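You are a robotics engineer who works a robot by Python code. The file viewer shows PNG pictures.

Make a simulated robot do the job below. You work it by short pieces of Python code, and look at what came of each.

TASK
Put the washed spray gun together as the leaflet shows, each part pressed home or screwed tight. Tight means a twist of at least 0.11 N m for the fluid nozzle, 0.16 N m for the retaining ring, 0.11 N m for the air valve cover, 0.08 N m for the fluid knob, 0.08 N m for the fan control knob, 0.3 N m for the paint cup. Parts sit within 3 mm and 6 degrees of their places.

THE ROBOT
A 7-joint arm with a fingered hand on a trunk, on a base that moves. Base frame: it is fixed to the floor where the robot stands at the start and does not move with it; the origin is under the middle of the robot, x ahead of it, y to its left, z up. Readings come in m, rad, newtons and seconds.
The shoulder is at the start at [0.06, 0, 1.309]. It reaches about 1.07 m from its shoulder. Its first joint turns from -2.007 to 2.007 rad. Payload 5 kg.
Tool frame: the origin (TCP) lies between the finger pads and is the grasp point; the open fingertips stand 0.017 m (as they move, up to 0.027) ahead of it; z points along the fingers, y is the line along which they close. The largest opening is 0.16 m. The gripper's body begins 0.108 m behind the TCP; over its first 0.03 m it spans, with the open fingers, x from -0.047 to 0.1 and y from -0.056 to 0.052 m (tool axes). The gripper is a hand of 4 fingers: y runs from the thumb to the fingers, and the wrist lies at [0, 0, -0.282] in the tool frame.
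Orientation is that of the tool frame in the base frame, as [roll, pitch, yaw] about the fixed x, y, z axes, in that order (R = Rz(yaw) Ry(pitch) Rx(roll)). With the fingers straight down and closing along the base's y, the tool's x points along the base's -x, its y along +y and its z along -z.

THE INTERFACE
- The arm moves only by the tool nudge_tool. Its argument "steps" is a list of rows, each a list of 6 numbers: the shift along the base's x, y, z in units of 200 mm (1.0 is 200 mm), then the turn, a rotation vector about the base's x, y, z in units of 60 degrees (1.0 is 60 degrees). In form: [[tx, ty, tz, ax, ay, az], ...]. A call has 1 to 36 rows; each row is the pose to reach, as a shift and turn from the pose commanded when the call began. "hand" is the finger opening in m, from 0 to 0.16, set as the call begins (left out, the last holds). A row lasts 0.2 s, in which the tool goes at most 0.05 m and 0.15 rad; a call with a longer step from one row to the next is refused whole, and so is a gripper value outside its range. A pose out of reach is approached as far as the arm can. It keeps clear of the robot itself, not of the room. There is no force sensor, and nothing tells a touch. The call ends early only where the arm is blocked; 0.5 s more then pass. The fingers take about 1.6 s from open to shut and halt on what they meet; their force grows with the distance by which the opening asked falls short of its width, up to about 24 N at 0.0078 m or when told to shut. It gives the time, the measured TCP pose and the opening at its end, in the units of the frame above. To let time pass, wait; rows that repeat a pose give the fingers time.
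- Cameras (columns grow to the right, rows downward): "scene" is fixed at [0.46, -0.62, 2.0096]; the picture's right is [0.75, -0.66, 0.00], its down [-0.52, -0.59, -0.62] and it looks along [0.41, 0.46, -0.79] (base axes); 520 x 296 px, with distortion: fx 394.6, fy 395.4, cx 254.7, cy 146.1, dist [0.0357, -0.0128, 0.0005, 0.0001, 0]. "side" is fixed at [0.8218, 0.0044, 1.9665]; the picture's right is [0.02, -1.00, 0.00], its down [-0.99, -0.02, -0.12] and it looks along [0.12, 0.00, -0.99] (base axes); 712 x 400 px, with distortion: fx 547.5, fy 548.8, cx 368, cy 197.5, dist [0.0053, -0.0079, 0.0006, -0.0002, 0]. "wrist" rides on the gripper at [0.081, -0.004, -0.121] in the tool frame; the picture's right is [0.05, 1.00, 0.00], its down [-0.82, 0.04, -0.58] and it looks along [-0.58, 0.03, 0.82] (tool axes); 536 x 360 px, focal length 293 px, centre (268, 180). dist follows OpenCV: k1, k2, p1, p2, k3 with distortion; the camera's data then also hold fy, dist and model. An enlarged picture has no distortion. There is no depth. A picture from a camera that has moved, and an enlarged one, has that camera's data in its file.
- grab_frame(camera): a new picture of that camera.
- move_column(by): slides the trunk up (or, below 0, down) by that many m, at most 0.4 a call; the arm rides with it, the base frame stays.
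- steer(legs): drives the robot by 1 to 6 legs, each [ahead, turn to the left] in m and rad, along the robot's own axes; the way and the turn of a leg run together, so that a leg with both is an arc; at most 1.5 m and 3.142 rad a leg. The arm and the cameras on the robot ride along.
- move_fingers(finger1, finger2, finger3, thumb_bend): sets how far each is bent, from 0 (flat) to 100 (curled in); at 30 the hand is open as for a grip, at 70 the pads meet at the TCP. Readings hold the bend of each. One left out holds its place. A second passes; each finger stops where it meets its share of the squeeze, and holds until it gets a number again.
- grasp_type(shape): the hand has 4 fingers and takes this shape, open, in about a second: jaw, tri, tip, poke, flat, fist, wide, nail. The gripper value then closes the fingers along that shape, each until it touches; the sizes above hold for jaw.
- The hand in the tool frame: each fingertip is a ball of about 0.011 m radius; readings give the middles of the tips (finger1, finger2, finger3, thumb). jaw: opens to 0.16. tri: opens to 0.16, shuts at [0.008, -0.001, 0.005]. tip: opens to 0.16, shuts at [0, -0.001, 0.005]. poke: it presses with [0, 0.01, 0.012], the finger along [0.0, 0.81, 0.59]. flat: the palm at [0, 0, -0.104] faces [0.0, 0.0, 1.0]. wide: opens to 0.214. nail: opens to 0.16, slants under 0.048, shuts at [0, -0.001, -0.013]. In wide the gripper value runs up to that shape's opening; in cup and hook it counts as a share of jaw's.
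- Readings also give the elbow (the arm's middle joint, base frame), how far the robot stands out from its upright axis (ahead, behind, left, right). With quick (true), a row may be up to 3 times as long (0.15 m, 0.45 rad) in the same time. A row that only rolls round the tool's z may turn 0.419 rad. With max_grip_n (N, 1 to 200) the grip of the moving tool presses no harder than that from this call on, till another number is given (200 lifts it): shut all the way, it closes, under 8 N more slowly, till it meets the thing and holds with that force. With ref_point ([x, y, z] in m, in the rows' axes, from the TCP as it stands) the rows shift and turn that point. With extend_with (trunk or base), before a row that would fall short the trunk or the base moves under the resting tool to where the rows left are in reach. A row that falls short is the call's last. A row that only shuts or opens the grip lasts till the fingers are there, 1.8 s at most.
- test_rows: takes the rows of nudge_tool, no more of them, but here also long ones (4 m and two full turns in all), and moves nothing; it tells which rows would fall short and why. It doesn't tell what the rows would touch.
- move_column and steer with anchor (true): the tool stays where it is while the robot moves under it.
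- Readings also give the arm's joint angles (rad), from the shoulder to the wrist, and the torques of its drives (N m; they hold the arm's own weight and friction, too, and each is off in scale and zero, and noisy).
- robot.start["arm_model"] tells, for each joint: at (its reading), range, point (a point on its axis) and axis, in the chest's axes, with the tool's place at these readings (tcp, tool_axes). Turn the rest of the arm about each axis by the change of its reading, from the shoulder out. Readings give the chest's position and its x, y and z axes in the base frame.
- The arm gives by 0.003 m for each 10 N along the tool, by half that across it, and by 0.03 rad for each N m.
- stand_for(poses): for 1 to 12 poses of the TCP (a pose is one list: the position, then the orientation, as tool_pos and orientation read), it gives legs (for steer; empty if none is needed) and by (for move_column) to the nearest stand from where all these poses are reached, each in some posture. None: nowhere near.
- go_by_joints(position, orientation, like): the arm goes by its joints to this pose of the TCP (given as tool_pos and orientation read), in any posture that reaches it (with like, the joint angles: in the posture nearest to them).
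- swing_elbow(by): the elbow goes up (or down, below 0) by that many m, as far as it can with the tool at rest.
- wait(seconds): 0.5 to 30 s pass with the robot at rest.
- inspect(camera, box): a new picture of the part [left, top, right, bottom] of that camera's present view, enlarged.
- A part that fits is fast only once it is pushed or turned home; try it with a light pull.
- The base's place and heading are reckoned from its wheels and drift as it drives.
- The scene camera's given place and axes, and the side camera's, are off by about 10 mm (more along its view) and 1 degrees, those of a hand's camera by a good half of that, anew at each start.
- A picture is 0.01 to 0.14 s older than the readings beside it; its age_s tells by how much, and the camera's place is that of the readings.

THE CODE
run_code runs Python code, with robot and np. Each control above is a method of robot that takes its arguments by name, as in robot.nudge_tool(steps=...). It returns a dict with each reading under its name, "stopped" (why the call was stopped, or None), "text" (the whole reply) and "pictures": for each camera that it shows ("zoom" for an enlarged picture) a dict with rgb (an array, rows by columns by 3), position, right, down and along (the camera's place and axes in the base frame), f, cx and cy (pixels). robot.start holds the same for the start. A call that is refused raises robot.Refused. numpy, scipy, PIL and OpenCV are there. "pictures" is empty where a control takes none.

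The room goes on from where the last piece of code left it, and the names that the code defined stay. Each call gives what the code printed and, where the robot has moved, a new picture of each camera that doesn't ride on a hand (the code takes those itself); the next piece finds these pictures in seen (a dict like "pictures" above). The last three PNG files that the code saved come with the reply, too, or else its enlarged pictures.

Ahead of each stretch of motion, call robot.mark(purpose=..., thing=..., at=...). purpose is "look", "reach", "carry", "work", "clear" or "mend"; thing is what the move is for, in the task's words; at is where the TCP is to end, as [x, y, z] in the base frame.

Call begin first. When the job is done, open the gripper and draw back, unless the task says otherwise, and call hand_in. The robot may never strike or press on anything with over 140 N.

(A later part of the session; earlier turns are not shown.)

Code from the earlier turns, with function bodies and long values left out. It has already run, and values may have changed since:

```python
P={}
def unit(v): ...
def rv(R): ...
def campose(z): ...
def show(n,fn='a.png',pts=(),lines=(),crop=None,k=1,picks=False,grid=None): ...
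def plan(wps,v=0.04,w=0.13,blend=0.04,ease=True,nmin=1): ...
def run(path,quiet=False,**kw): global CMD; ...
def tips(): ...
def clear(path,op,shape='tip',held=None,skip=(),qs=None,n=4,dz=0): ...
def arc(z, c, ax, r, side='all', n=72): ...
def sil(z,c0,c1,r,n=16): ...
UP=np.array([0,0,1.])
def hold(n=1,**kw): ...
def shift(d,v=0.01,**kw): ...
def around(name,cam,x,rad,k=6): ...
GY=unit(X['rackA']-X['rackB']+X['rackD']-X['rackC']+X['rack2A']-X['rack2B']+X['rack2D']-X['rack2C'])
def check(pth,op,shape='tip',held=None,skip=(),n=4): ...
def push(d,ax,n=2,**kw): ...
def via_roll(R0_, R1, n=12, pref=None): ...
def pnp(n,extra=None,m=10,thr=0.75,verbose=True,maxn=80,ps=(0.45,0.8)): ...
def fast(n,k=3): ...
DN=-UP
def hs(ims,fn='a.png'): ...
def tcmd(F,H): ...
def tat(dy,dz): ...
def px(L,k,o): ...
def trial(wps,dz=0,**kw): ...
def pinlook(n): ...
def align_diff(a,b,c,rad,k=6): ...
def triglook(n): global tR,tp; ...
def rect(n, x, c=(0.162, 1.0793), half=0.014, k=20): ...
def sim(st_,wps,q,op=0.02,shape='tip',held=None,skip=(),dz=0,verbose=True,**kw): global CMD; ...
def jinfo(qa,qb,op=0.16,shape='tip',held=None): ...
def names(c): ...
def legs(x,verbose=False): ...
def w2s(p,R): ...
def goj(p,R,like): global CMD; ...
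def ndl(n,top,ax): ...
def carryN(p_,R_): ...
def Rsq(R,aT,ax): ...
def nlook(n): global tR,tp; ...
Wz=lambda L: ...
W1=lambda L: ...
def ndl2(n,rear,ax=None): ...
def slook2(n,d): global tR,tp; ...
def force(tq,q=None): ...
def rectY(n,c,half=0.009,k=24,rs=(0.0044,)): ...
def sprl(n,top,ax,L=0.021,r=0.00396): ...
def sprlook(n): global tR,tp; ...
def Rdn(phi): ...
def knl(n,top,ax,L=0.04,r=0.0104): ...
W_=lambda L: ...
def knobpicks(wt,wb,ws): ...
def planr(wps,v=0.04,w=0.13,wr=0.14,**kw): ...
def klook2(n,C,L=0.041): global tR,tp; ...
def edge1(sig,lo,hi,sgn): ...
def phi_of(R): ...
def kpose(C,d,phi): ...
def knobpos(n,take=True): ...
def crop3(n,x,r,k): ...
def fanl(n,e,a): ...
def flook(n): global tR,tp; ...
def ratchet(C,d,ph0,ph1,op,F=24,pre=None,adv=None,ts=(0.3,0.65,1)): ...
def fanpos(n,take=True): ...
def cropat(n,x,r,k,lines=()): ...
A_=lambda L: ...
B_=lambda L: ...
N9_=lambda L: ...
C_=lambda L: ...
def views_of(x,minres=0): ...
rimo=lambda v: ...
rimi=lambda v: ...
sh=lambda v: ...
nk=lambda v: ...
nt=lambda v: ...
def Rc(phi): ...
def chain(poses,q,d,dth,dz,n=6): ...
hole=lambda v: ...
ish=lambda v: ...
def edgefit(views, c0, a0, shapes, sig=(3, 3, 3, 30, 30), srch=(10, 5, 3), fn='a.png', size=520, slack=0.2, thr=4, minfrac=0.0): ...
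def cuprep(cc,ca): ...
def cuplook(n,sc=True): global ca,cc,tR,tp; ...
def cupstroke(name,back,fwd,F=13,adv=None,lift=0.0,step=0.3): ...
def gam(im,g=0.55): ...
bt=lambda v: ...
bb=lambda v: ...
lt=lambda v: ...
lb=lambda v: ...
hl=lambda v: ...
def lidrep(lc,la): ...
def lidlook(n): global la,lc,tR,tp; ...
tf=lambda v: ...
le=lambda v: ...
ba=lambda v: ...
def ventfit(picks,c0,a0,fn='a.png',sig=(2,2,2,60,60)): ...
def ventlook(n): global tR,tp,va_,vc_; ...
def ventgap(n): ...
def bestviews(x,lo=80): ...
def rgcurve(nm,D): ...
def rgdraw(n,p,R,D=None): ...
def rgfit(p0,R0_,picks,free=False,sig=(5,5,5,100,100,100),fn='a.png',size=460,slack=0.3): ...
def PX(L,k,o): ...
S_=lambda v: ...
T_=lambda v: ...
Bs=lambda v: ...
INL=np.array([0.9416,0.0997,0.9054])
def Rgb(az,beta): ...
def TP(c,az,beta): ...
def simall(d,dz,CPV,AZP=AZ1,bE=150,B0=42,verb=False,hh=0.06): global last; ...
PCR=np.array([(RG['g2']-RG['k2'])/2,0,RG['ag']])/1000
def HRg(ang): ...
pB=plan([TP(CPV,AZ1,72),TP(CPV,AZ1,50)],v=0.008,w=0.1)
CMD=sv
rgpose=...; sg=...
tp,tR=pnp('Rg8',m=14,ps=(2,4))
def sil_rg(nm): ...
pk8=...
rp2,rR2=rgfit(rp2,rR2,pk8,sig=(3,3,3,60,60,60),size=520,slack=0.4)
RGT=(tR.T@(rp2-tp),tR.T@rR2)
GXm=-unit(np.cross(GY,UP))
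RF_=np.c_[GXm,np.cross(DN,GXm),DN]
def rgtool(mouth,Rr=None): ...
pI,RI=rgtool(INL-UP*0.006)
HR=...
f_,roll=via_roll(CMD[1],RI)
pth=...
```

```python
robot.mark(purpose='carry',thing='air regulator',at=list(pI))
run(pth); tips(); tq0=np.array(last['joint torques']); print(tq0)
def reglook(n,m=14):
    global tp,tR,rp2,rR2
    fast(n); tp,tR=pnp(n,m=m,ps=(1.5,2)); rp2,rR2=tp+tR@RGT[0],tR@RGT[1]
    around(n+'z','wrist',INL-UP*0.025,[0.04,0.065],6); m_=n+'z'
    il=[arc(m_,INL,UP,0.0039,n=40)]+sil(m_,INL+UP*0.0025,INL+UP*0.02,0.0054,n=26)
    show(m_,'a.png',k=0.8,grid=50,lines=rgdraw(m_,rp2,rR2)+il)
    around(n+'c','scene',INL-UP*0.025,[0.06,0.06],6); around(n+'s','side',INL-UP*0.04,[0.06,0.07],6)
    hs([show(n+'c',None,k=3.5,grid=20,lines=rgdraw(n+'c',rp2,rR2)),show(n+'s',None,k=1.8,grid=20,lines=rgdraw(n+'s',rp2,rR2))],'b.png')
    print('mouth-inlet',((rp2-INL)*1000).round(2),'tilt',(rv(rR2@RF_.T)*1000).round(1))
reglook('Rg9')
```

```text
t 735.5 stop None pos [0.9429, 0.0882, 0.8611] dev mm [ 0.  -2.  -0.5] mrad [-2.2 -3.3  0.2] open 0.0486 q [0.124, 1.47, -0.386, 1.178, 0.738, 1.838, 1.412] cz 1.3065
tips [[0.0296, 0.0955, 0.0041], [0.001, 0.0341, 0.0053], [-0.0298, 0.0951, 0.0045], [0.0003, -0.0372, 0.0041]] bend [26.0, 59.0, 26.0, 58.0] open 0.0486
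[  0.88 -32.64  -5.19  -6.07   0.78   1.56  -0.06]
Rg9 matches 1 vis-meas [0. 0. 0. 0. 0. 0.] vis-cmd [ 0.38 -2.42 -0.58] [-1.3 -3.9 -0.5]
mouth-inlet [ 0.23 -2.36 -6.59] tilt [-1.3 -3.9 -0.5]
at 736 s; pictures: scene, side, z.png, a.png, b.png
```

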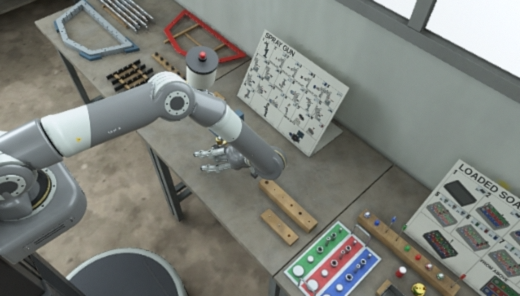

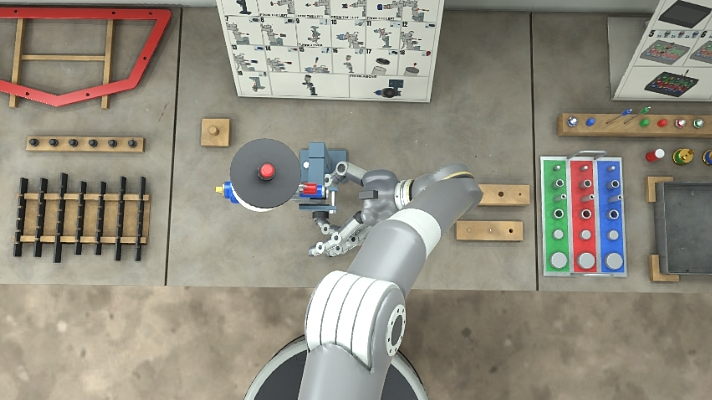

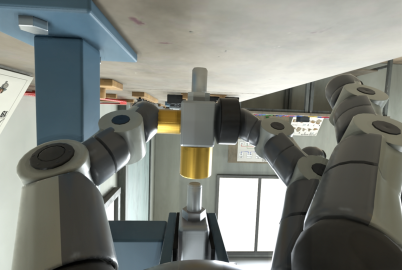

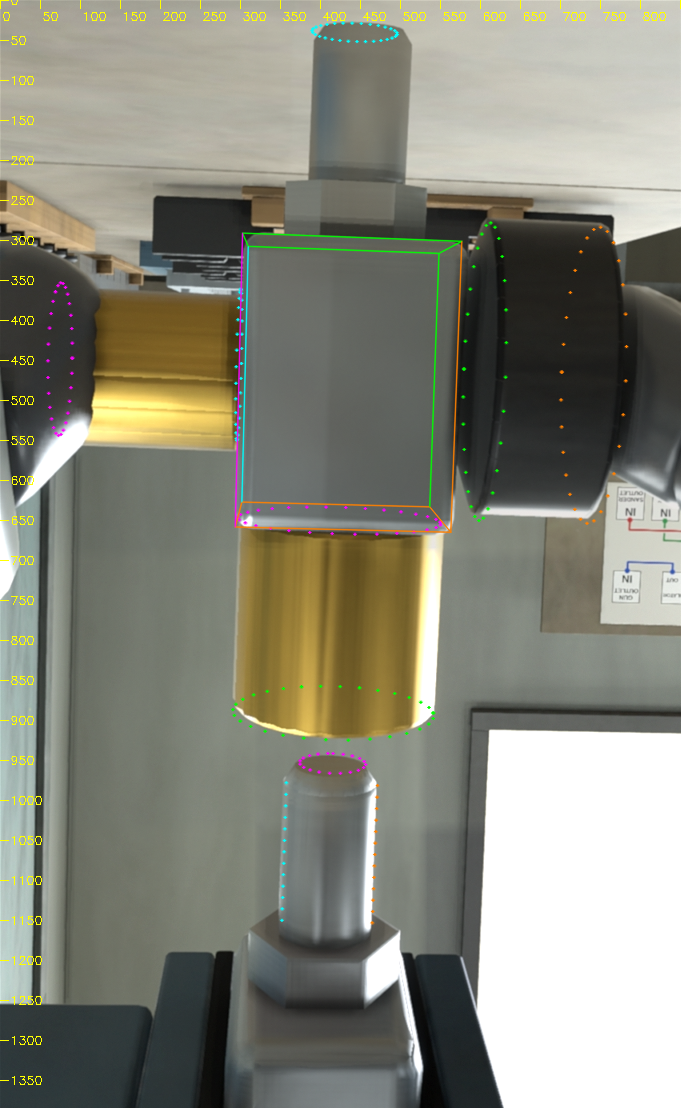

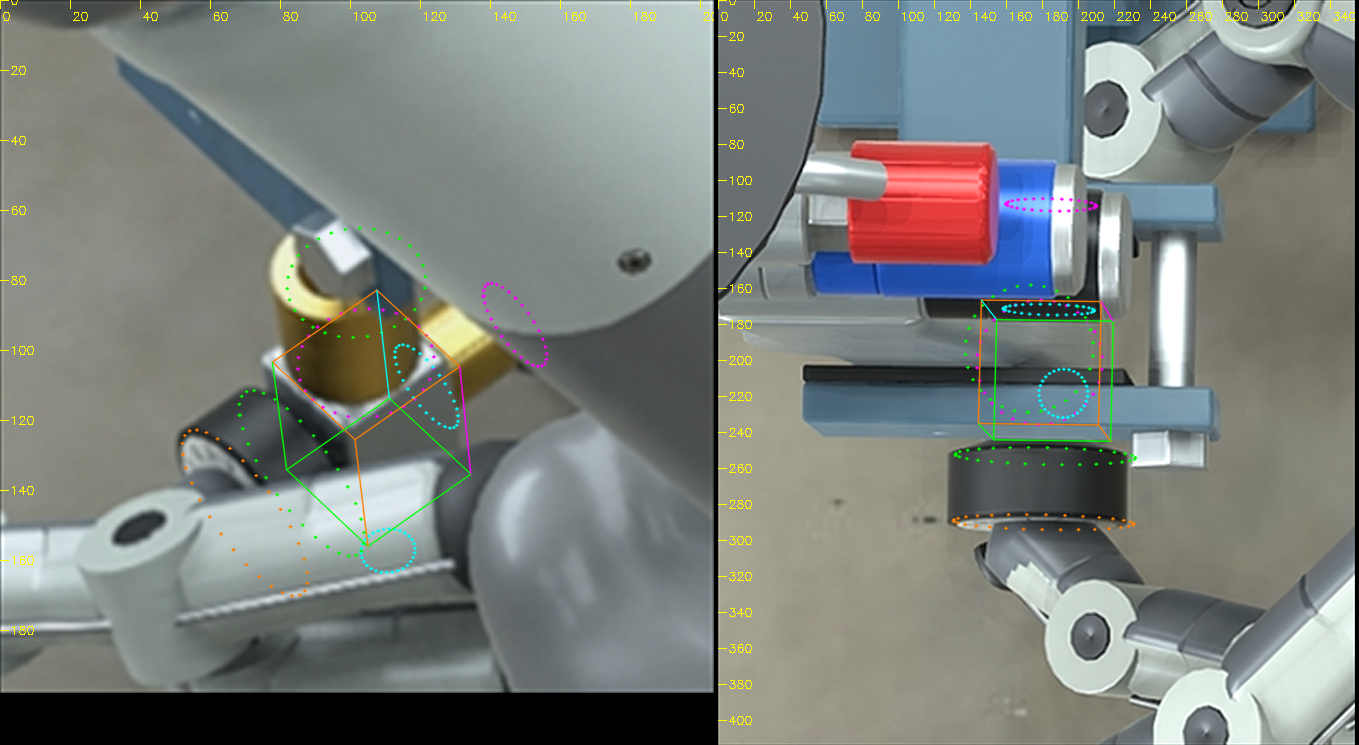

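```python
hs([show('Rg9c',None,crop=(40,50,160,150),k=8,grid=10),show('Rg9s',None,crop=(110,220,250,320),k=6,grid=10)],'a.png')
show('Rg9z','b.png',crop=(260,820,580,1280),k=2.2,grid=20)
```

```text
at 736 s; pictures: a.png, b.png
```

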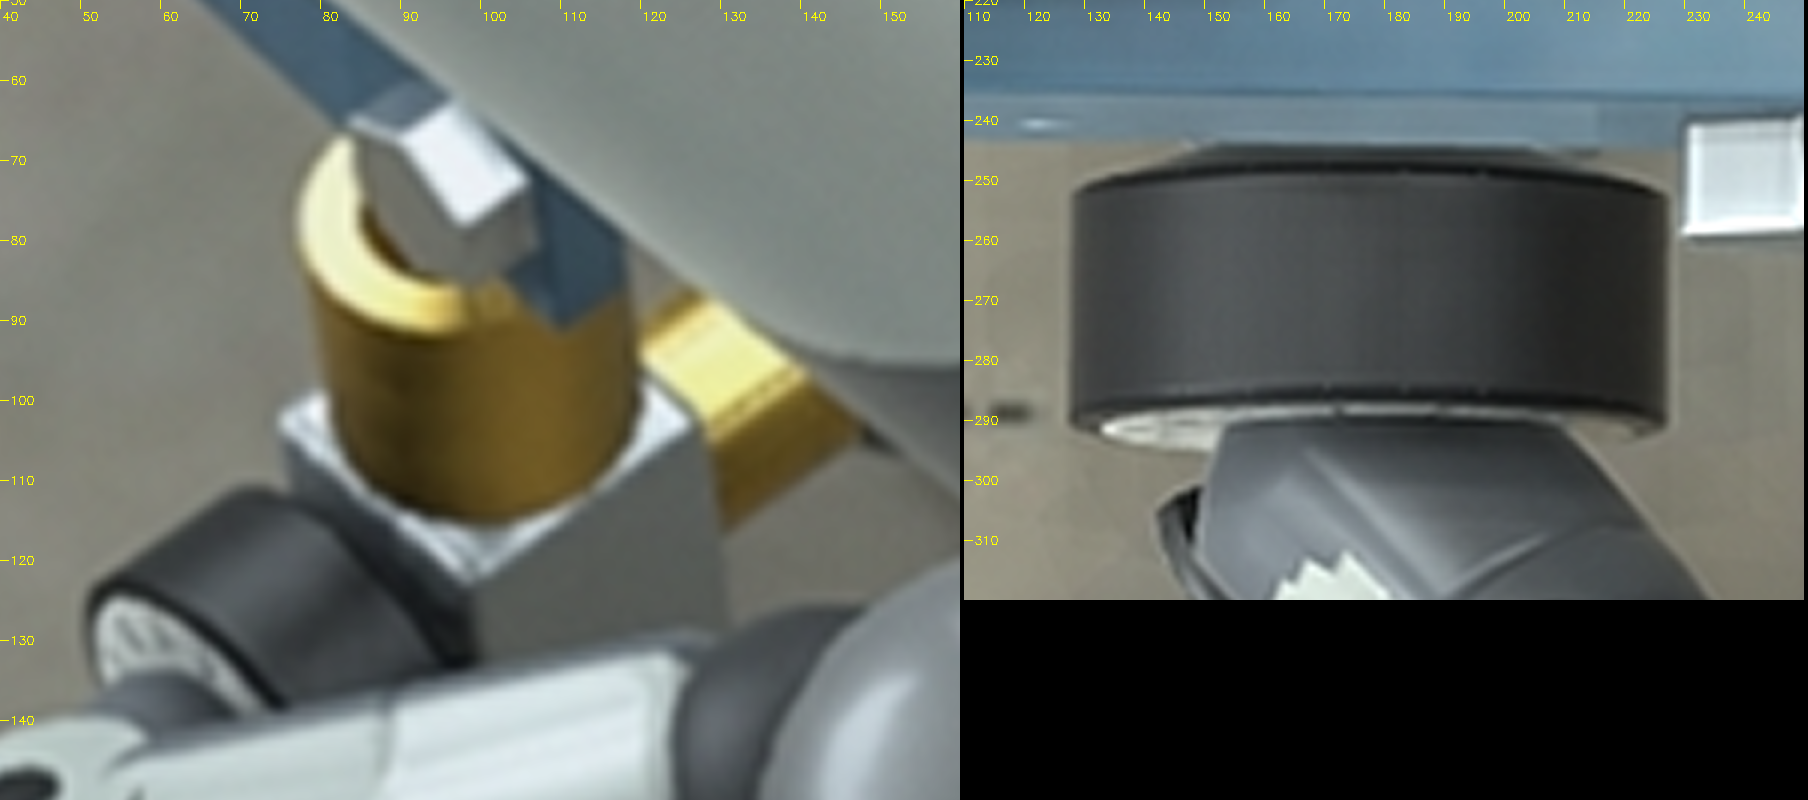

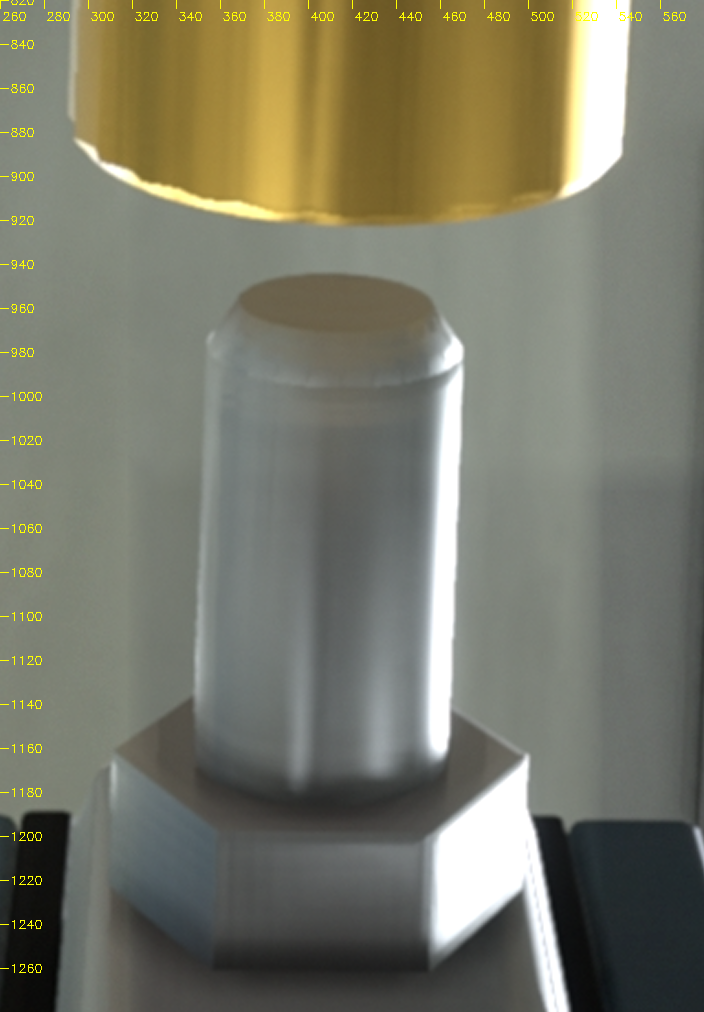

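```python
import inspect as _insp
print(last.keys())
print(tp, CMD)
reglook('Rg10')
```

```text
dict_keys(['stopped', 'text', 'clock', 'tool_pos', 'orientation', 'opening', 'shape', 'bend', 'fingertips', 'joint angles', 'joint torques', 'elbow', "joints allow a turn about the tool's z of", 'trunk travel left (down, up)', 'robot x, y, heading', 'stands out', 'chest position', 'chest axes', 'pictures'])
[0.9427 0.0928 0.861 ] [array([0.9424, 0.0953, 0.8616]), array([[ 0.0022, -0.9992, -0.0396],
       [-0.5138, -0.0351,  0.8572],
       [-0.8579,  0.0185, -0.5135]])]
Rg10 matches 1 vis-meas [0. 0. 0. 0. 0. 0.] vis-cmd [ 0.38 -2.42 -0.58] [-1.3 -3.9 -0.5]
mouth-inlet [ 0.23 -2.36 -6.59] tilt [-1.3 -3.9 -0.5]
at 736 s; pictures: z.png, a.png, b.png
```

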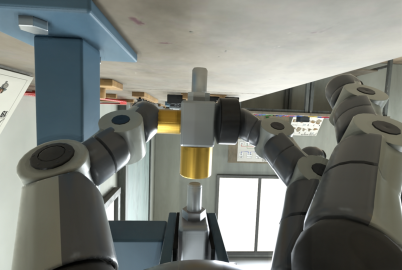

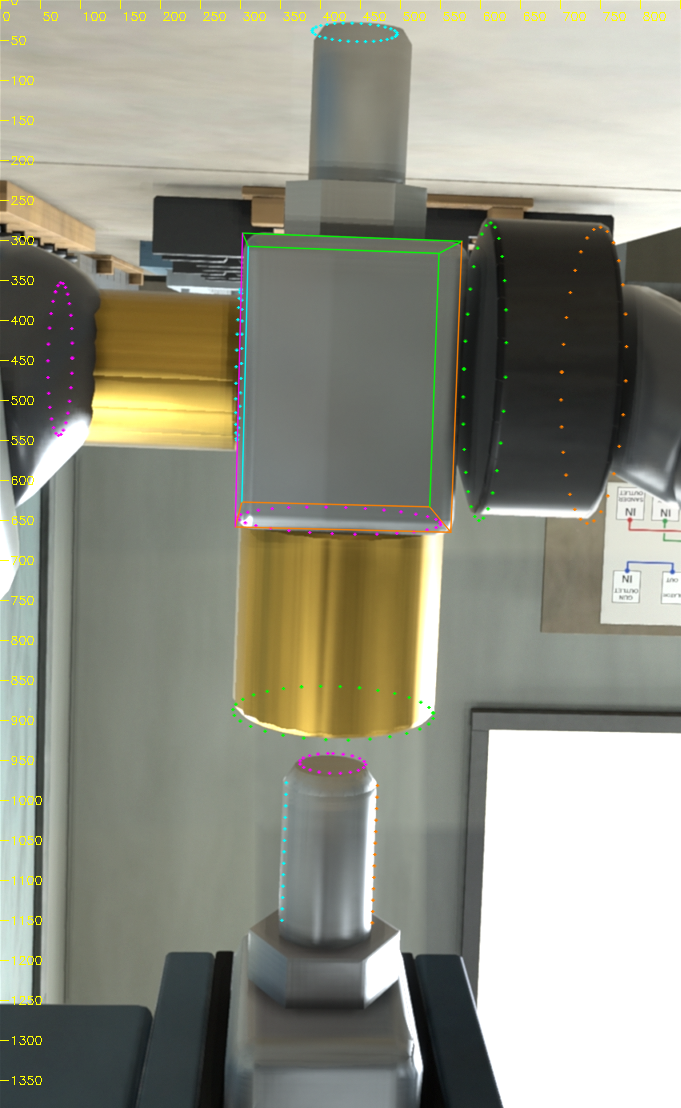

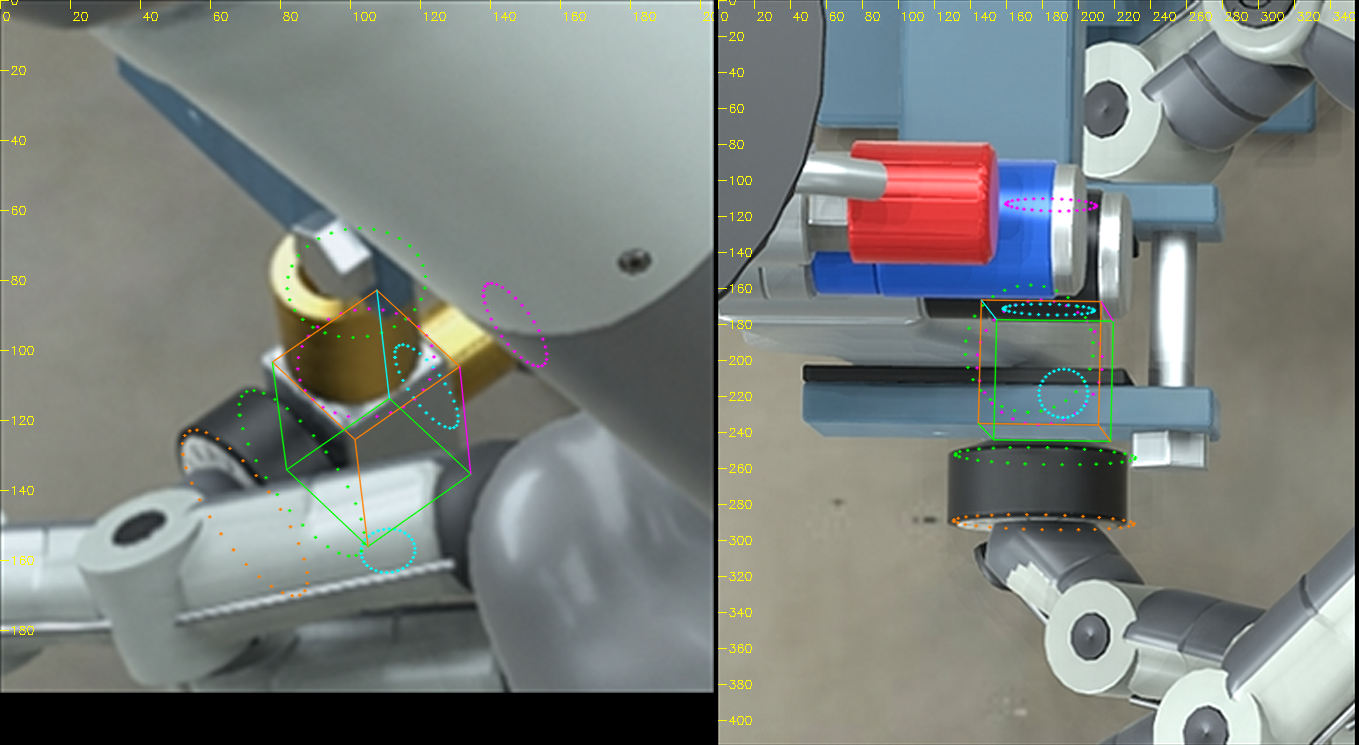

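```python
robot.mark(purpose='work', thing='air regulator onto the air inlet', at=[float(v) for v in (CMD[0]+np.array([0,0,0.027]))])
p0_=CMD[0].copy()
d_=np.array([0.0004,0.0007,0])
r=run(plan([(p0_+d_+UP*0.003,CMD[1]),(p0_+d_+UP*0.012,CMD[1])],v=0.012))
print(force(np.array(last['joint torques'])-tq0))
reglook('Rg11')
```

```text
t 736.3 stop None pos [0.9435, 0.0883, 0.872] dev mm [ 0.2 -2.6 -1.6] mrad [-3.2 -3.8 -0.7] open 0.0486 q [0.119, 1.442, -0.387, 1.206, 0.731, 1.841, 1.41] cz 1.3064
(array([-0.3,  1.4,  0.5]), array([-0.13, -0.01, -0.12, -0.14, -0.19,  0.01,  0.07]))
Rg11 matches 5 vis-meas [-0.15  0.55 -0.11  0.3  -0.2   0.32] vis-cmd [-0.05 -2.01 -1.26] [-2.3 -4.6 -0.8]
mouth-inlet [ 0.19 -1.22  4.73] tilt [-2.3 -4.6 -0.8]
at 736 s; pictures: scene, side, z.png, a.png, b.png
```

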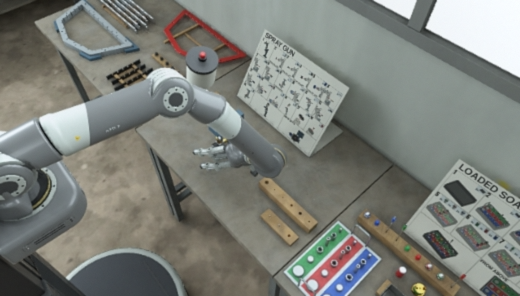

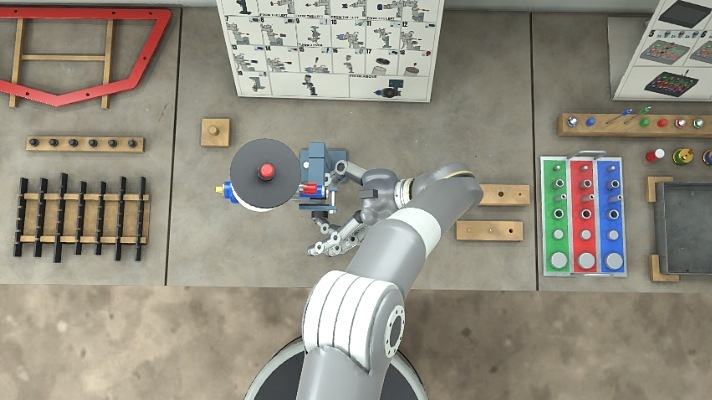

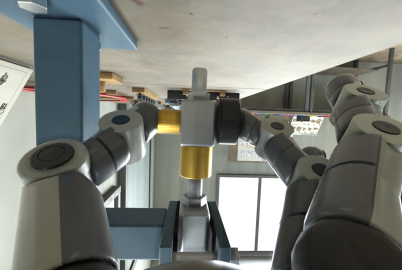

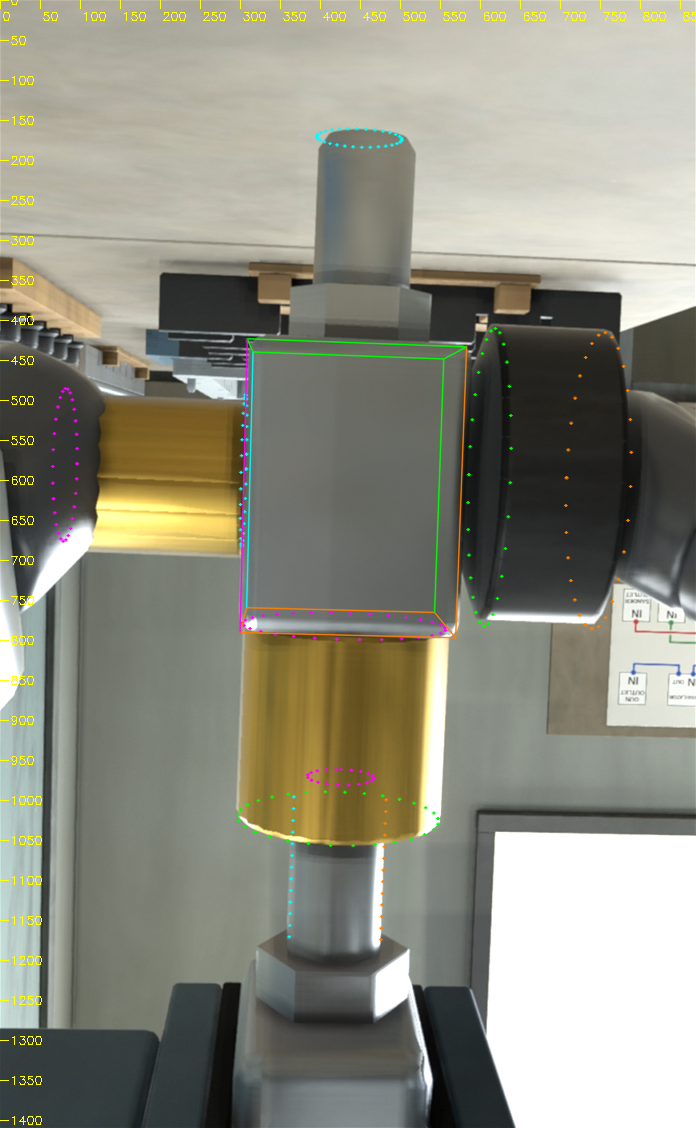

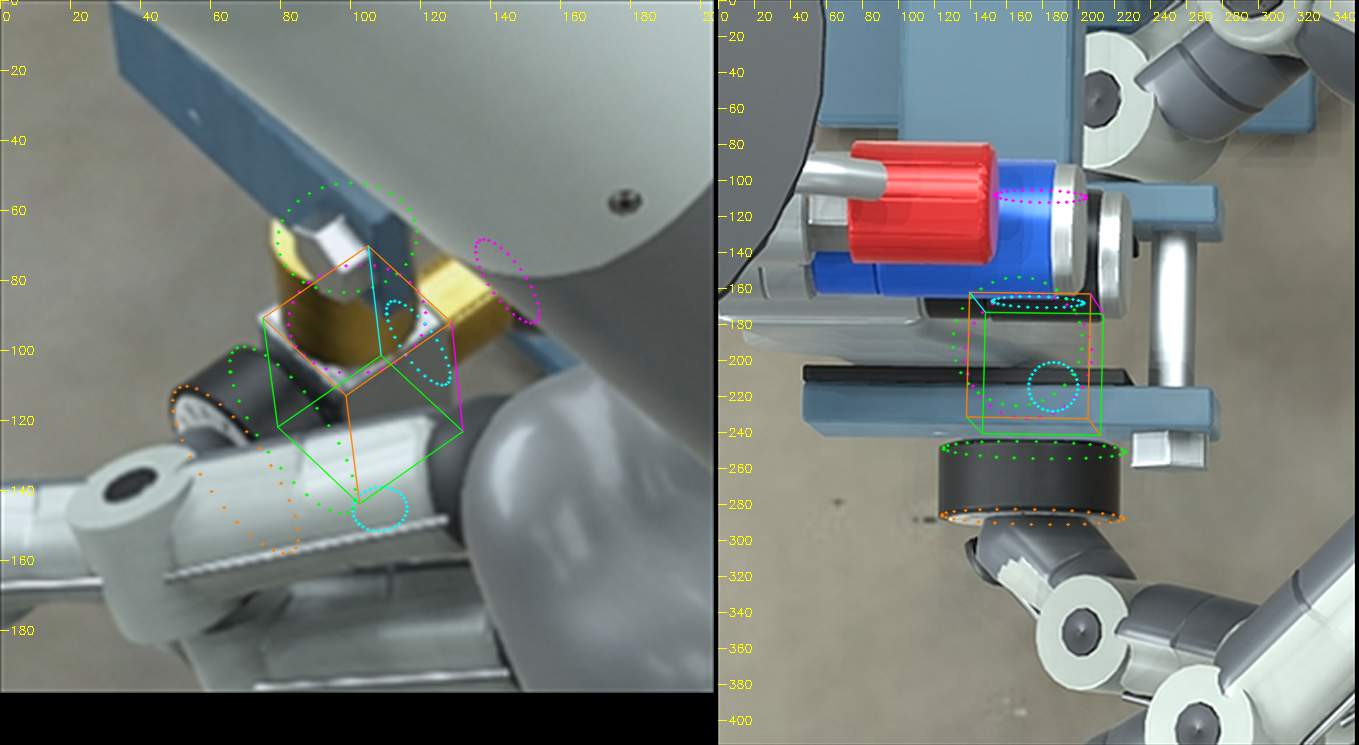

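```python
r=shift(UP*0.011,v=0.012)
print(force(np.array(last['joint torques'])-tq0))
reglook('Rg12')
```

```text
t 736.8 stop None pos [0.9434, 0.0887, 0.8834] dev mm [ 0.1 -2.2 -1.2] mrad [-3.2 -3.8 -0.7] open 0.0486 q [0.117, 1.415, -0.387, 1.23, 0.723, 1.845, 1.408] cz 1.3064
(array([-1.1,  0.8,  1.6]), array([-0.19, -0.08, -0.16, -0.04, -0.12, -0.12,  0.04]))
Rg12 matches 6 vis-meas [-0.16  0.64 -0.15  0.45  1.08 -1.76] vis-cmd [-0.4  -2.02 -1.19] [-2.1 -4.4 -3. ]
mouth-inlet [-0.15 -1.24 15.79] tilt [-2.1 -4.4 -3. ]
at 737 s; pictures: scene, side, z.png, a.png, b.png
```

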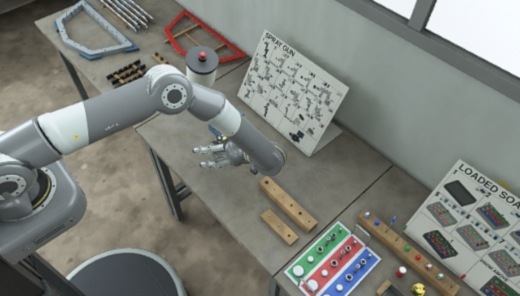

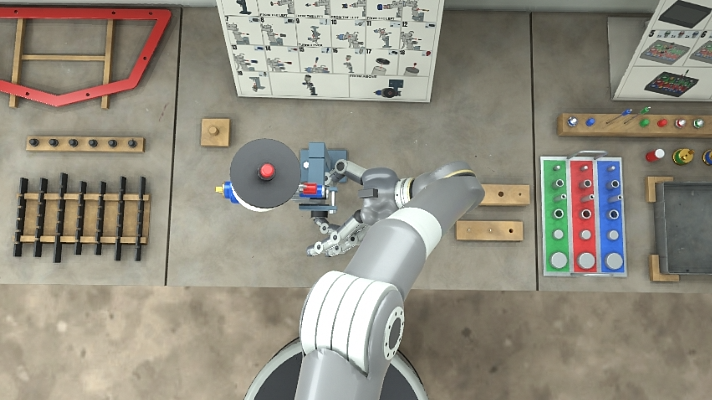

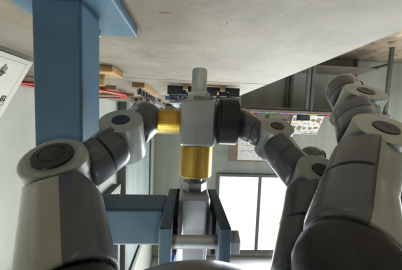

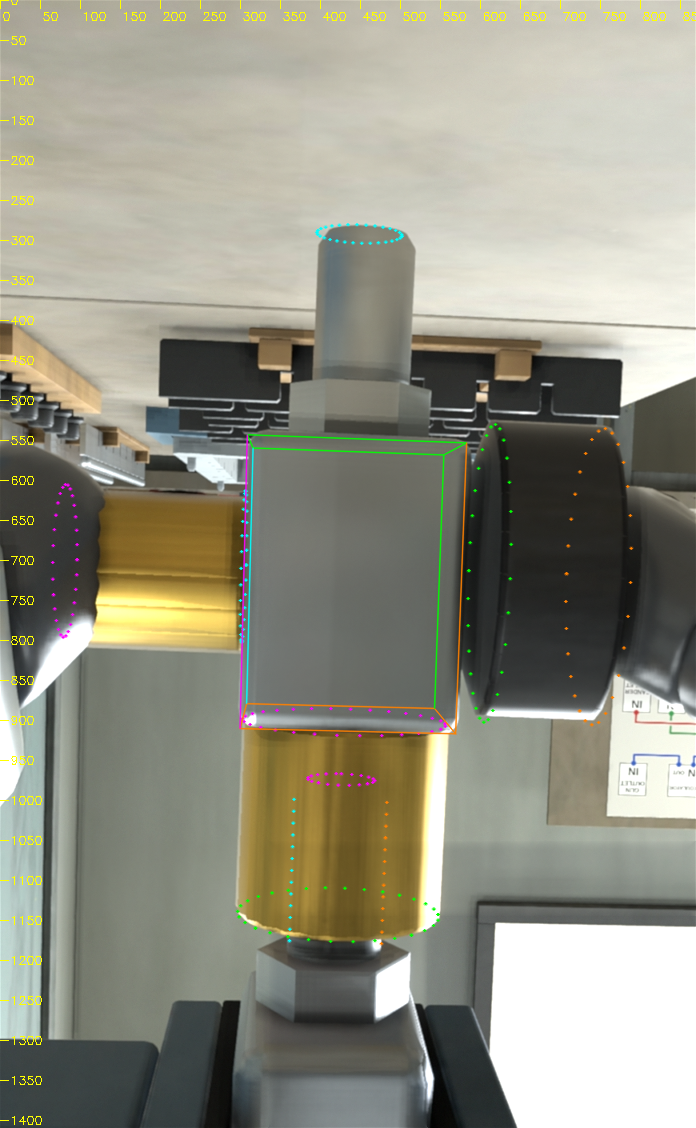

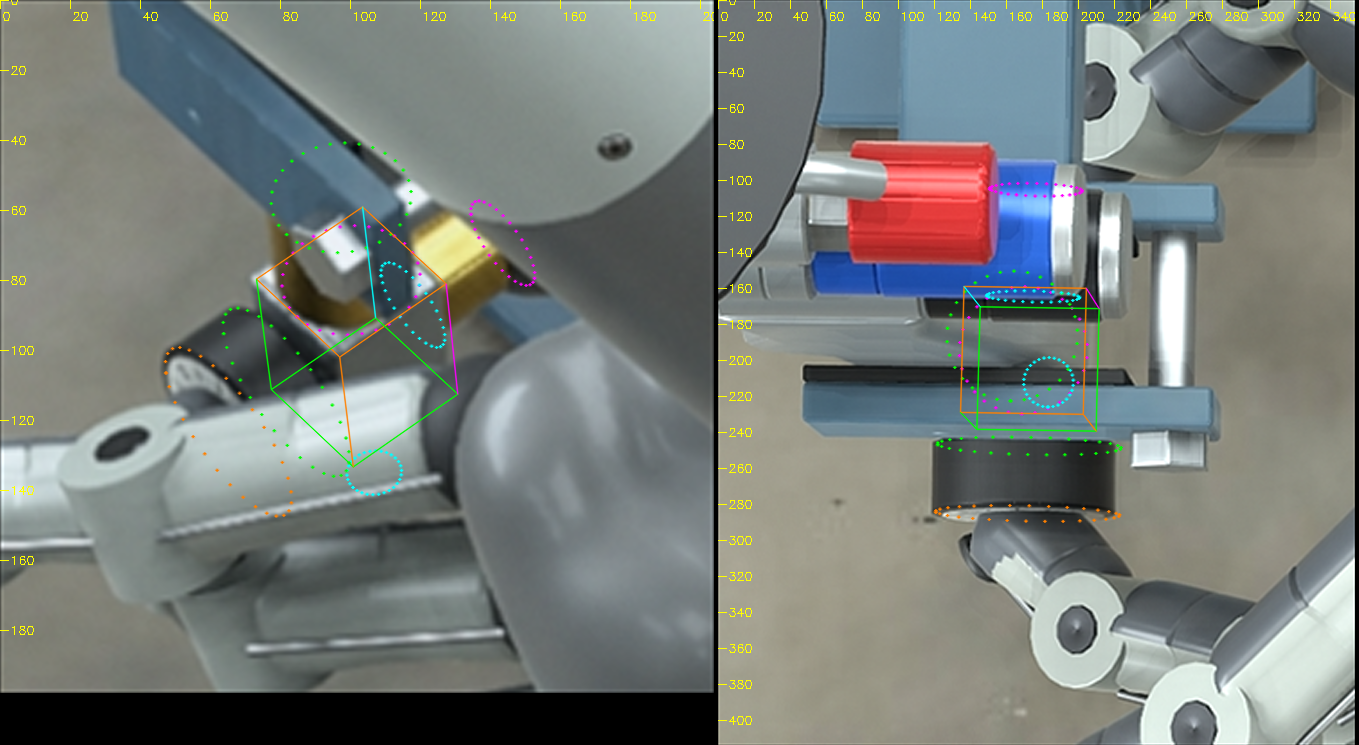

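```python
r=push(5.5,UP,n=3)
print(force(np.array(last['joint torques'])-tq0))
reglook('Rg13')
```

```text
t 737.7 stop None pos [0.9433, 0.089, 0.8881] dev mm [ 0.  -1.9 -2. ] mrad [-3.1 -5.9 -0.1] open 0.0486 q [0.113, 1.401, -0.389, 1.246, 0.721, 1.845, 1.405] cz 1.3074
(array([-5.6,  2.5, 10.2]), array([-0.61, -0.34, -0.56,  0.34,  0.18, -0.51,  0.15]))
Rg13 matches 8 vis-meas [ 0.56  0.4   0.07  0.63  0.2  -1.44] vis-cmd [ 0.07 -2.17 -1.96] [-2.8 -5.9 -1.4]
mouth-inlet [ 0.26 -1.36 20.52] tilt [-2.8 -5.9 -1.4]
at 738 s; pictures: scene, side, z.png, a.png, b.png
```

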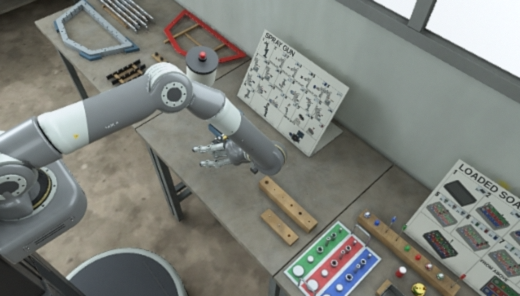

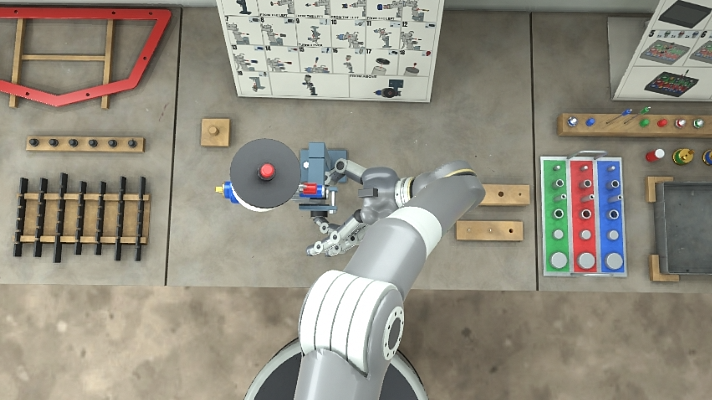

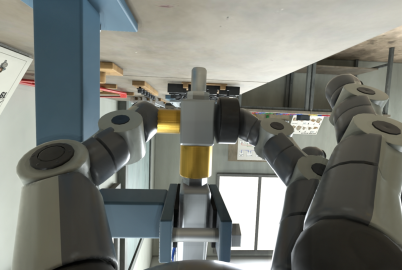

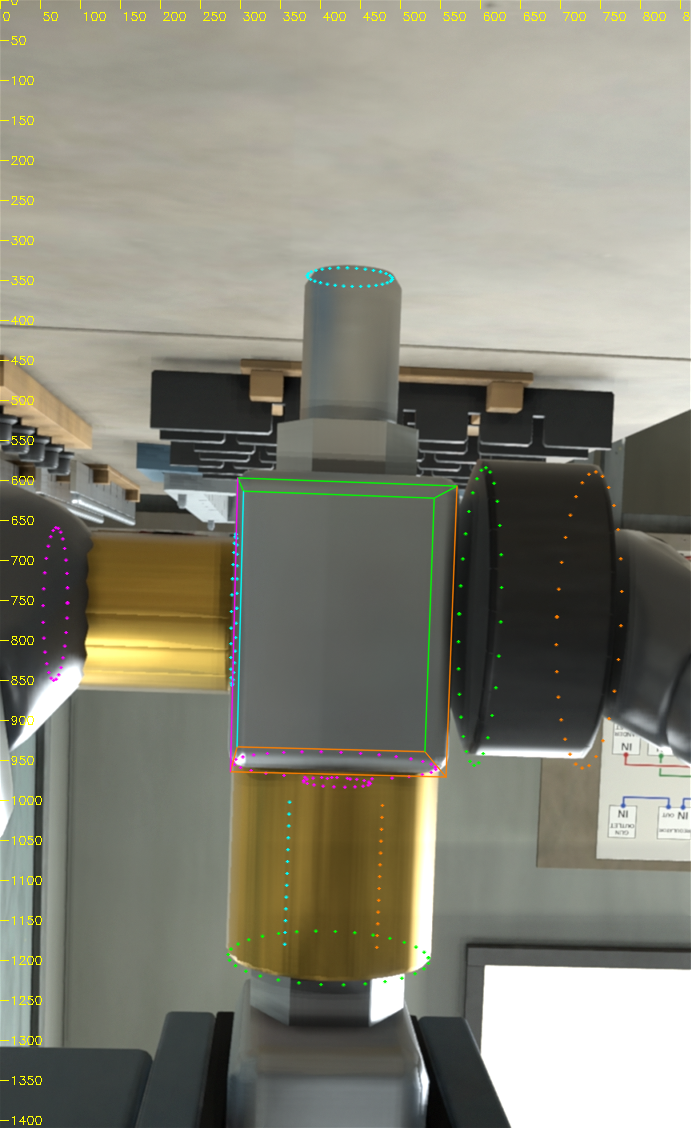

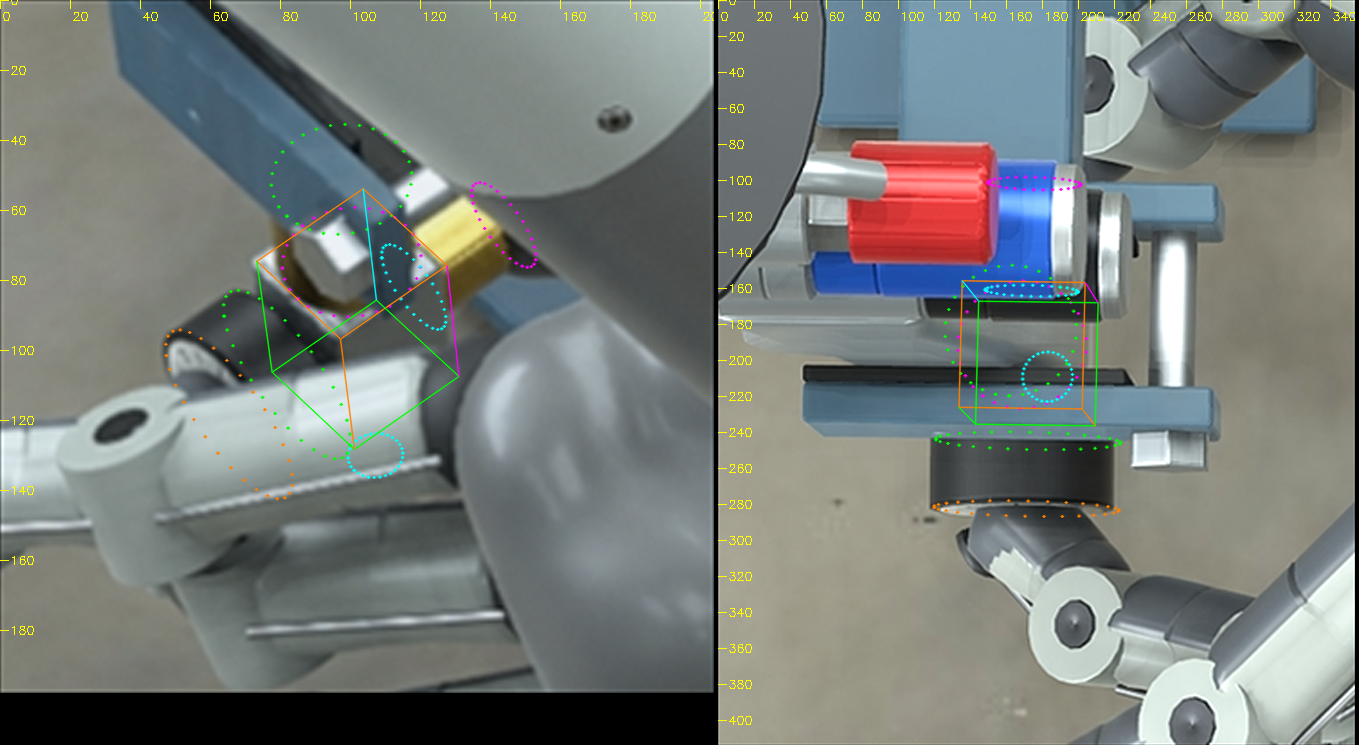

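```python
around('Rh0','wrist',INL+UP*0.02,[0.022,0.016],6)
r=push(1.6,UP,n=2)
print(force(np.array(last['joint torques'])-tq0))
around('Rh1','wrist',INL+UP*0.02,[0.022,0.016],6)
hs([show('Rh0',None,k=1.5,grid=50),show('Rh1',None,k=1.5,grid=50)],'a.png')
print(P['Rh0']['rgb'].shape if 'rgb' in P['Rh0'] else P['Rh0'].keys())
```

```text
t 738.4 stop None pos [0.9431, 0.0889, 0.8883] dev mm [-0.2 -2.  -3.4] mrad [-4.1 -6.4 -3. ] open 0.0485 q [0.113, 1.4, -0.389, 1.25, 0.721, 1.843, 1.403] cz 1.3061
(array([-5.8,  1.4, 13.1]), array([-0.6 , -0.34, -0.52,  0.28,  0.07, -0.54,  0.08]))
(336, 462, 3)
at 738 s; pictures: scene, side, a.png
```

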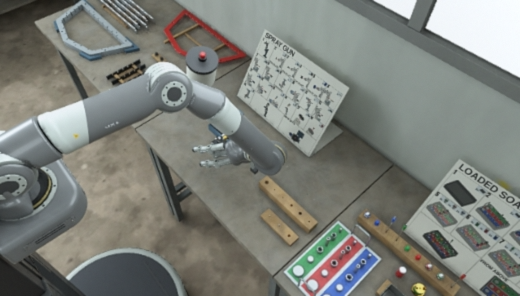

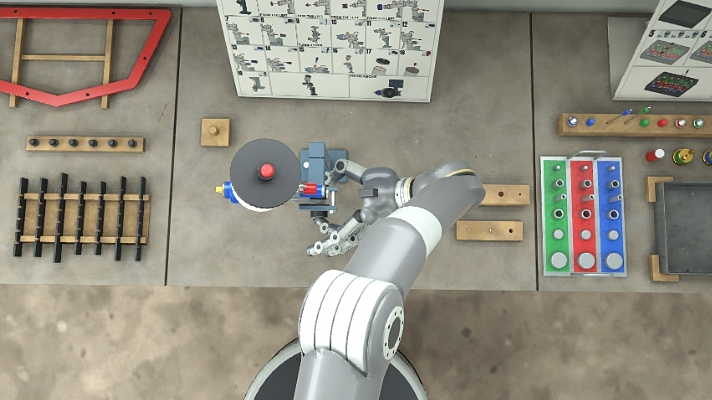

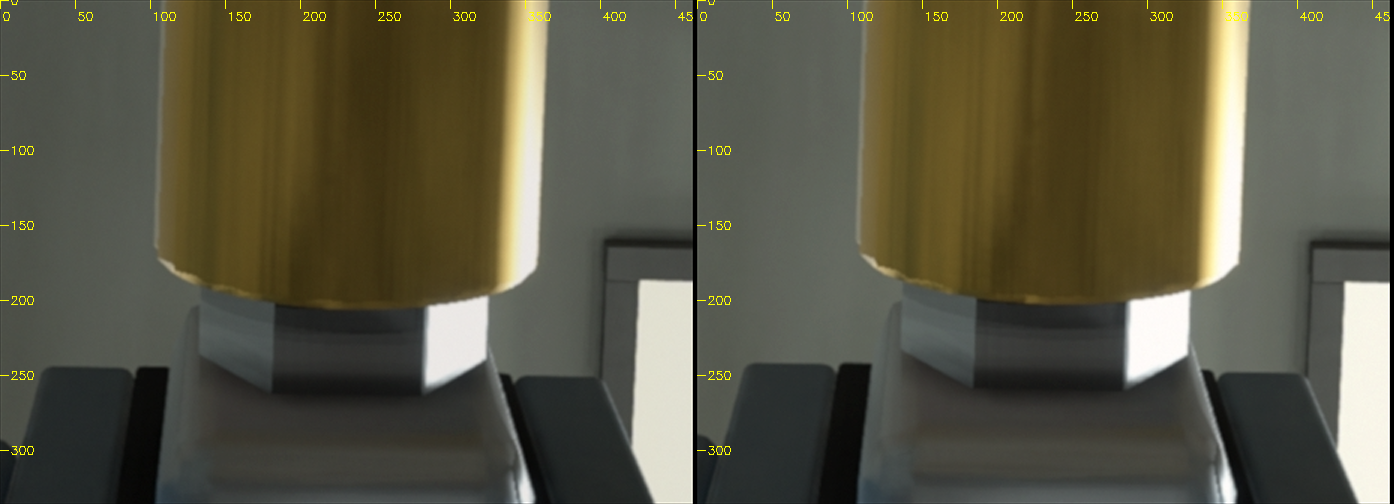

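```python
def rayz(n,uv,yy):
    c=P[n]; d=np.array(c['along'])+(uv[0]-c['cx'])/c['f']*np.array(c['right'])+(uv[1]-c['cy'])/c['f']*np.array(c['down'])
    o=np.array(c['position']); t=(yy-o[1])/d[1]; return o+t*d
print([k for k in P['Rh1'].keys()])
cropat_src=_insp.getsource(cropat); print(cropat_src)
def prof(n,x,y0,y1):
    a=P[n]['rgb'][y0:y1,x-6:x+7].astype(float).mean(1); 
    g=np.abs(np.diff(a,axis=0)).sum(1); 
    return [(y0+i+1,round(g[i],1)) for i in range(1,len(g)-1) if g[i]>g[i-1] and g[i]>=g[i+1] and g[i]>4]
print('Rg11',prof('Rg11z',412,1030,1290))
print('Rg12',prof('Rg12z',415,1150,1300))
print('Rg13',prof('Rg13z',410,1190,1310))
print('Rh0',prof('Rh0',232,180,290)); print('Rh1',prof('Rh1',235,180,290))
```

```text
['position', 'right', 'down', 'along', 'rgb', 'f', 'cx', 'cy', 'cam', 's', 'box', 'stance', 'tp', 'tR', 'q']
Rg11 [(1050, np.float64(59.8)), (1056, np.float64(98.2)), (1072, np.float64(25.8)), (1080, np.float64(11.8)), (1183, np.float64(6.0)), (1193, np.float64(19.8)), (1208, np.float64(9.4)), (1210, np.float64(11.9)), (1215, np.float64(21.2)), (1220, np.float64(12.6)), (1224, np.float64(6.5)), (1235, np.float64(5.0)), (1239, np.float64(5.5)), (1244, np.float64(6.3)), (1247, np.float64(5.1)), (1257, np.float64(5.8)), (1259, np.float64(4.2)), (1261, np.float64(4.2)), (1266, np.float64(11.5)), (1269, np.float64(10.1)), (1272, np.float64(6.3)), (1279, np.float64(12.4)), (1283, np.float64(8.2)), (1285, np.float64(11.0)), (1287, np.float64(9.2))]
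Rg12 [(1171, np.float64(44.8)), (1176, np.float64(89.0)), (1185, np.float64(12.3)), (1190, np.float64(5.3)), (1193, np.float64(5.4)), (1195, np.float64(6.3)), (1200, np.float64(17.9)), (1210, np.float64(11.5)), (1214, np.float64(25.2)), (1222, np.float64(4.8)), (1235, np.float64(4.4)), (1238, np.float64(4.3)), (1259, np.float64(5.8)), (1266, np.float64(13.6)), (1270, np.float64(8.0)), (1272, np.float64(6.1)), (1279, np.float64(13.5)), (1283, np.float64(10.2)), (1288, np.float64(8.9))]
Rg13 [(1222, np.float64(17.0)), (1226, np.float64(38.8)), (1234, np.float64(4.5)), (1243, np.float64(23.9)), (1250, np.float64(10.5)), (1262, np.float64(5.2)), (1265, np.float64(4.2)), (1269, np.float64(11.6)), (1273, np.float64(9.2)), (1276, np.float64(5.5)), (1284, np.float64(11.6)), (1288, np.float64(8.9)), (1291, np.float64(9.1)), (1295, np.float64(7.9))]
Rh0 [(202, np.float64(12.0)), (206, np.float64(24.3)), (223, np.float64(16.4)), (229, np.float64(5.8)), (251, np.float64(8.5)), (254, np.float64(6.3)), (265, np.float64(8.1)), (268, np.float64(6.5)), (271, np.float64(6.5))]
Rh1 [(198, np.float64(13.2)), (203, np.float64(32.8)), (212, np.float64(4.8)), (219, np.float64(18.8)), (227, np.float64(7.2)), (246, np.float64(10.2)), (251, np.float64(5.3)), (253, np.float64(4.3)), (261, np.float64(7.8)), (265, np.float64(7.9)), (271, np.float64(6.1))]
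at 738 s; pictures: none, as the robot has not moved
```

```python
def rayz(n,uv,yy):
    z=P[n]; p,R=campose(z); d=R@np.array([(uv[0]/z['s']-z['cx'])/z['f'],(uv[1]/z['s']-z['cy'])/z['f'],1.]); t=(yy-p[1])/d[1]; return p+t*d
yh=INL[1]-0.008; yr=INL[1]-0.0117
print('hex top',rayz('Rg12z',(415,1214),yh).round(4),'hex corner L/R',rayz('Rg12z',(364,1273),yh).round(4),rayz('Rg12z',(466,1273),yh).round(4),'rim12',rayz('Rg12z',(415,1176),yr).round(4))
print('13: hex bottom',rayz('Rg13z',(362,1280),yh).round(4),'rim',rayz('Rg13z',(410,1226),yr).round(4))
print('h0: hex bottom',rayz('Rh0',(183,261.5),yh).round(4),'rim',rayz('Rh0',(232,206),yr).round(4))
print('h1: hex bottom',rayz('Rh1',(186,258.5),yh).round(4),'rim',rayz('Rh1',(235,203),yr).round(4))
hs([show('Rg12z',None,crop=(280,1120,560,1330),k=3,grid=20),show('Rg13z',None,crop=(280,1120,560,1330),k=3,grid=20)],'a.png')
```

```text
hex top [0.9422 0.0917 0.9257] hex corner L/R [0.9466 0.0917 0.9312] [0.9375 0.0917 0.9311] rim12 [0.9425 0.088  0.9212]
13: hex bottom [0.9463 0.0917 0.9317] rim [0.9423 0.088  0.9256]
h0: hex bottom [0.9462 0.0917 0.9318] rim [0.9422 0.088  0.9256]
h1: hex bottom [0.9457 0.0917 0.9318] rim [0.9417 0.088  0.9256]
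at 738 s; pictures: a.png
```

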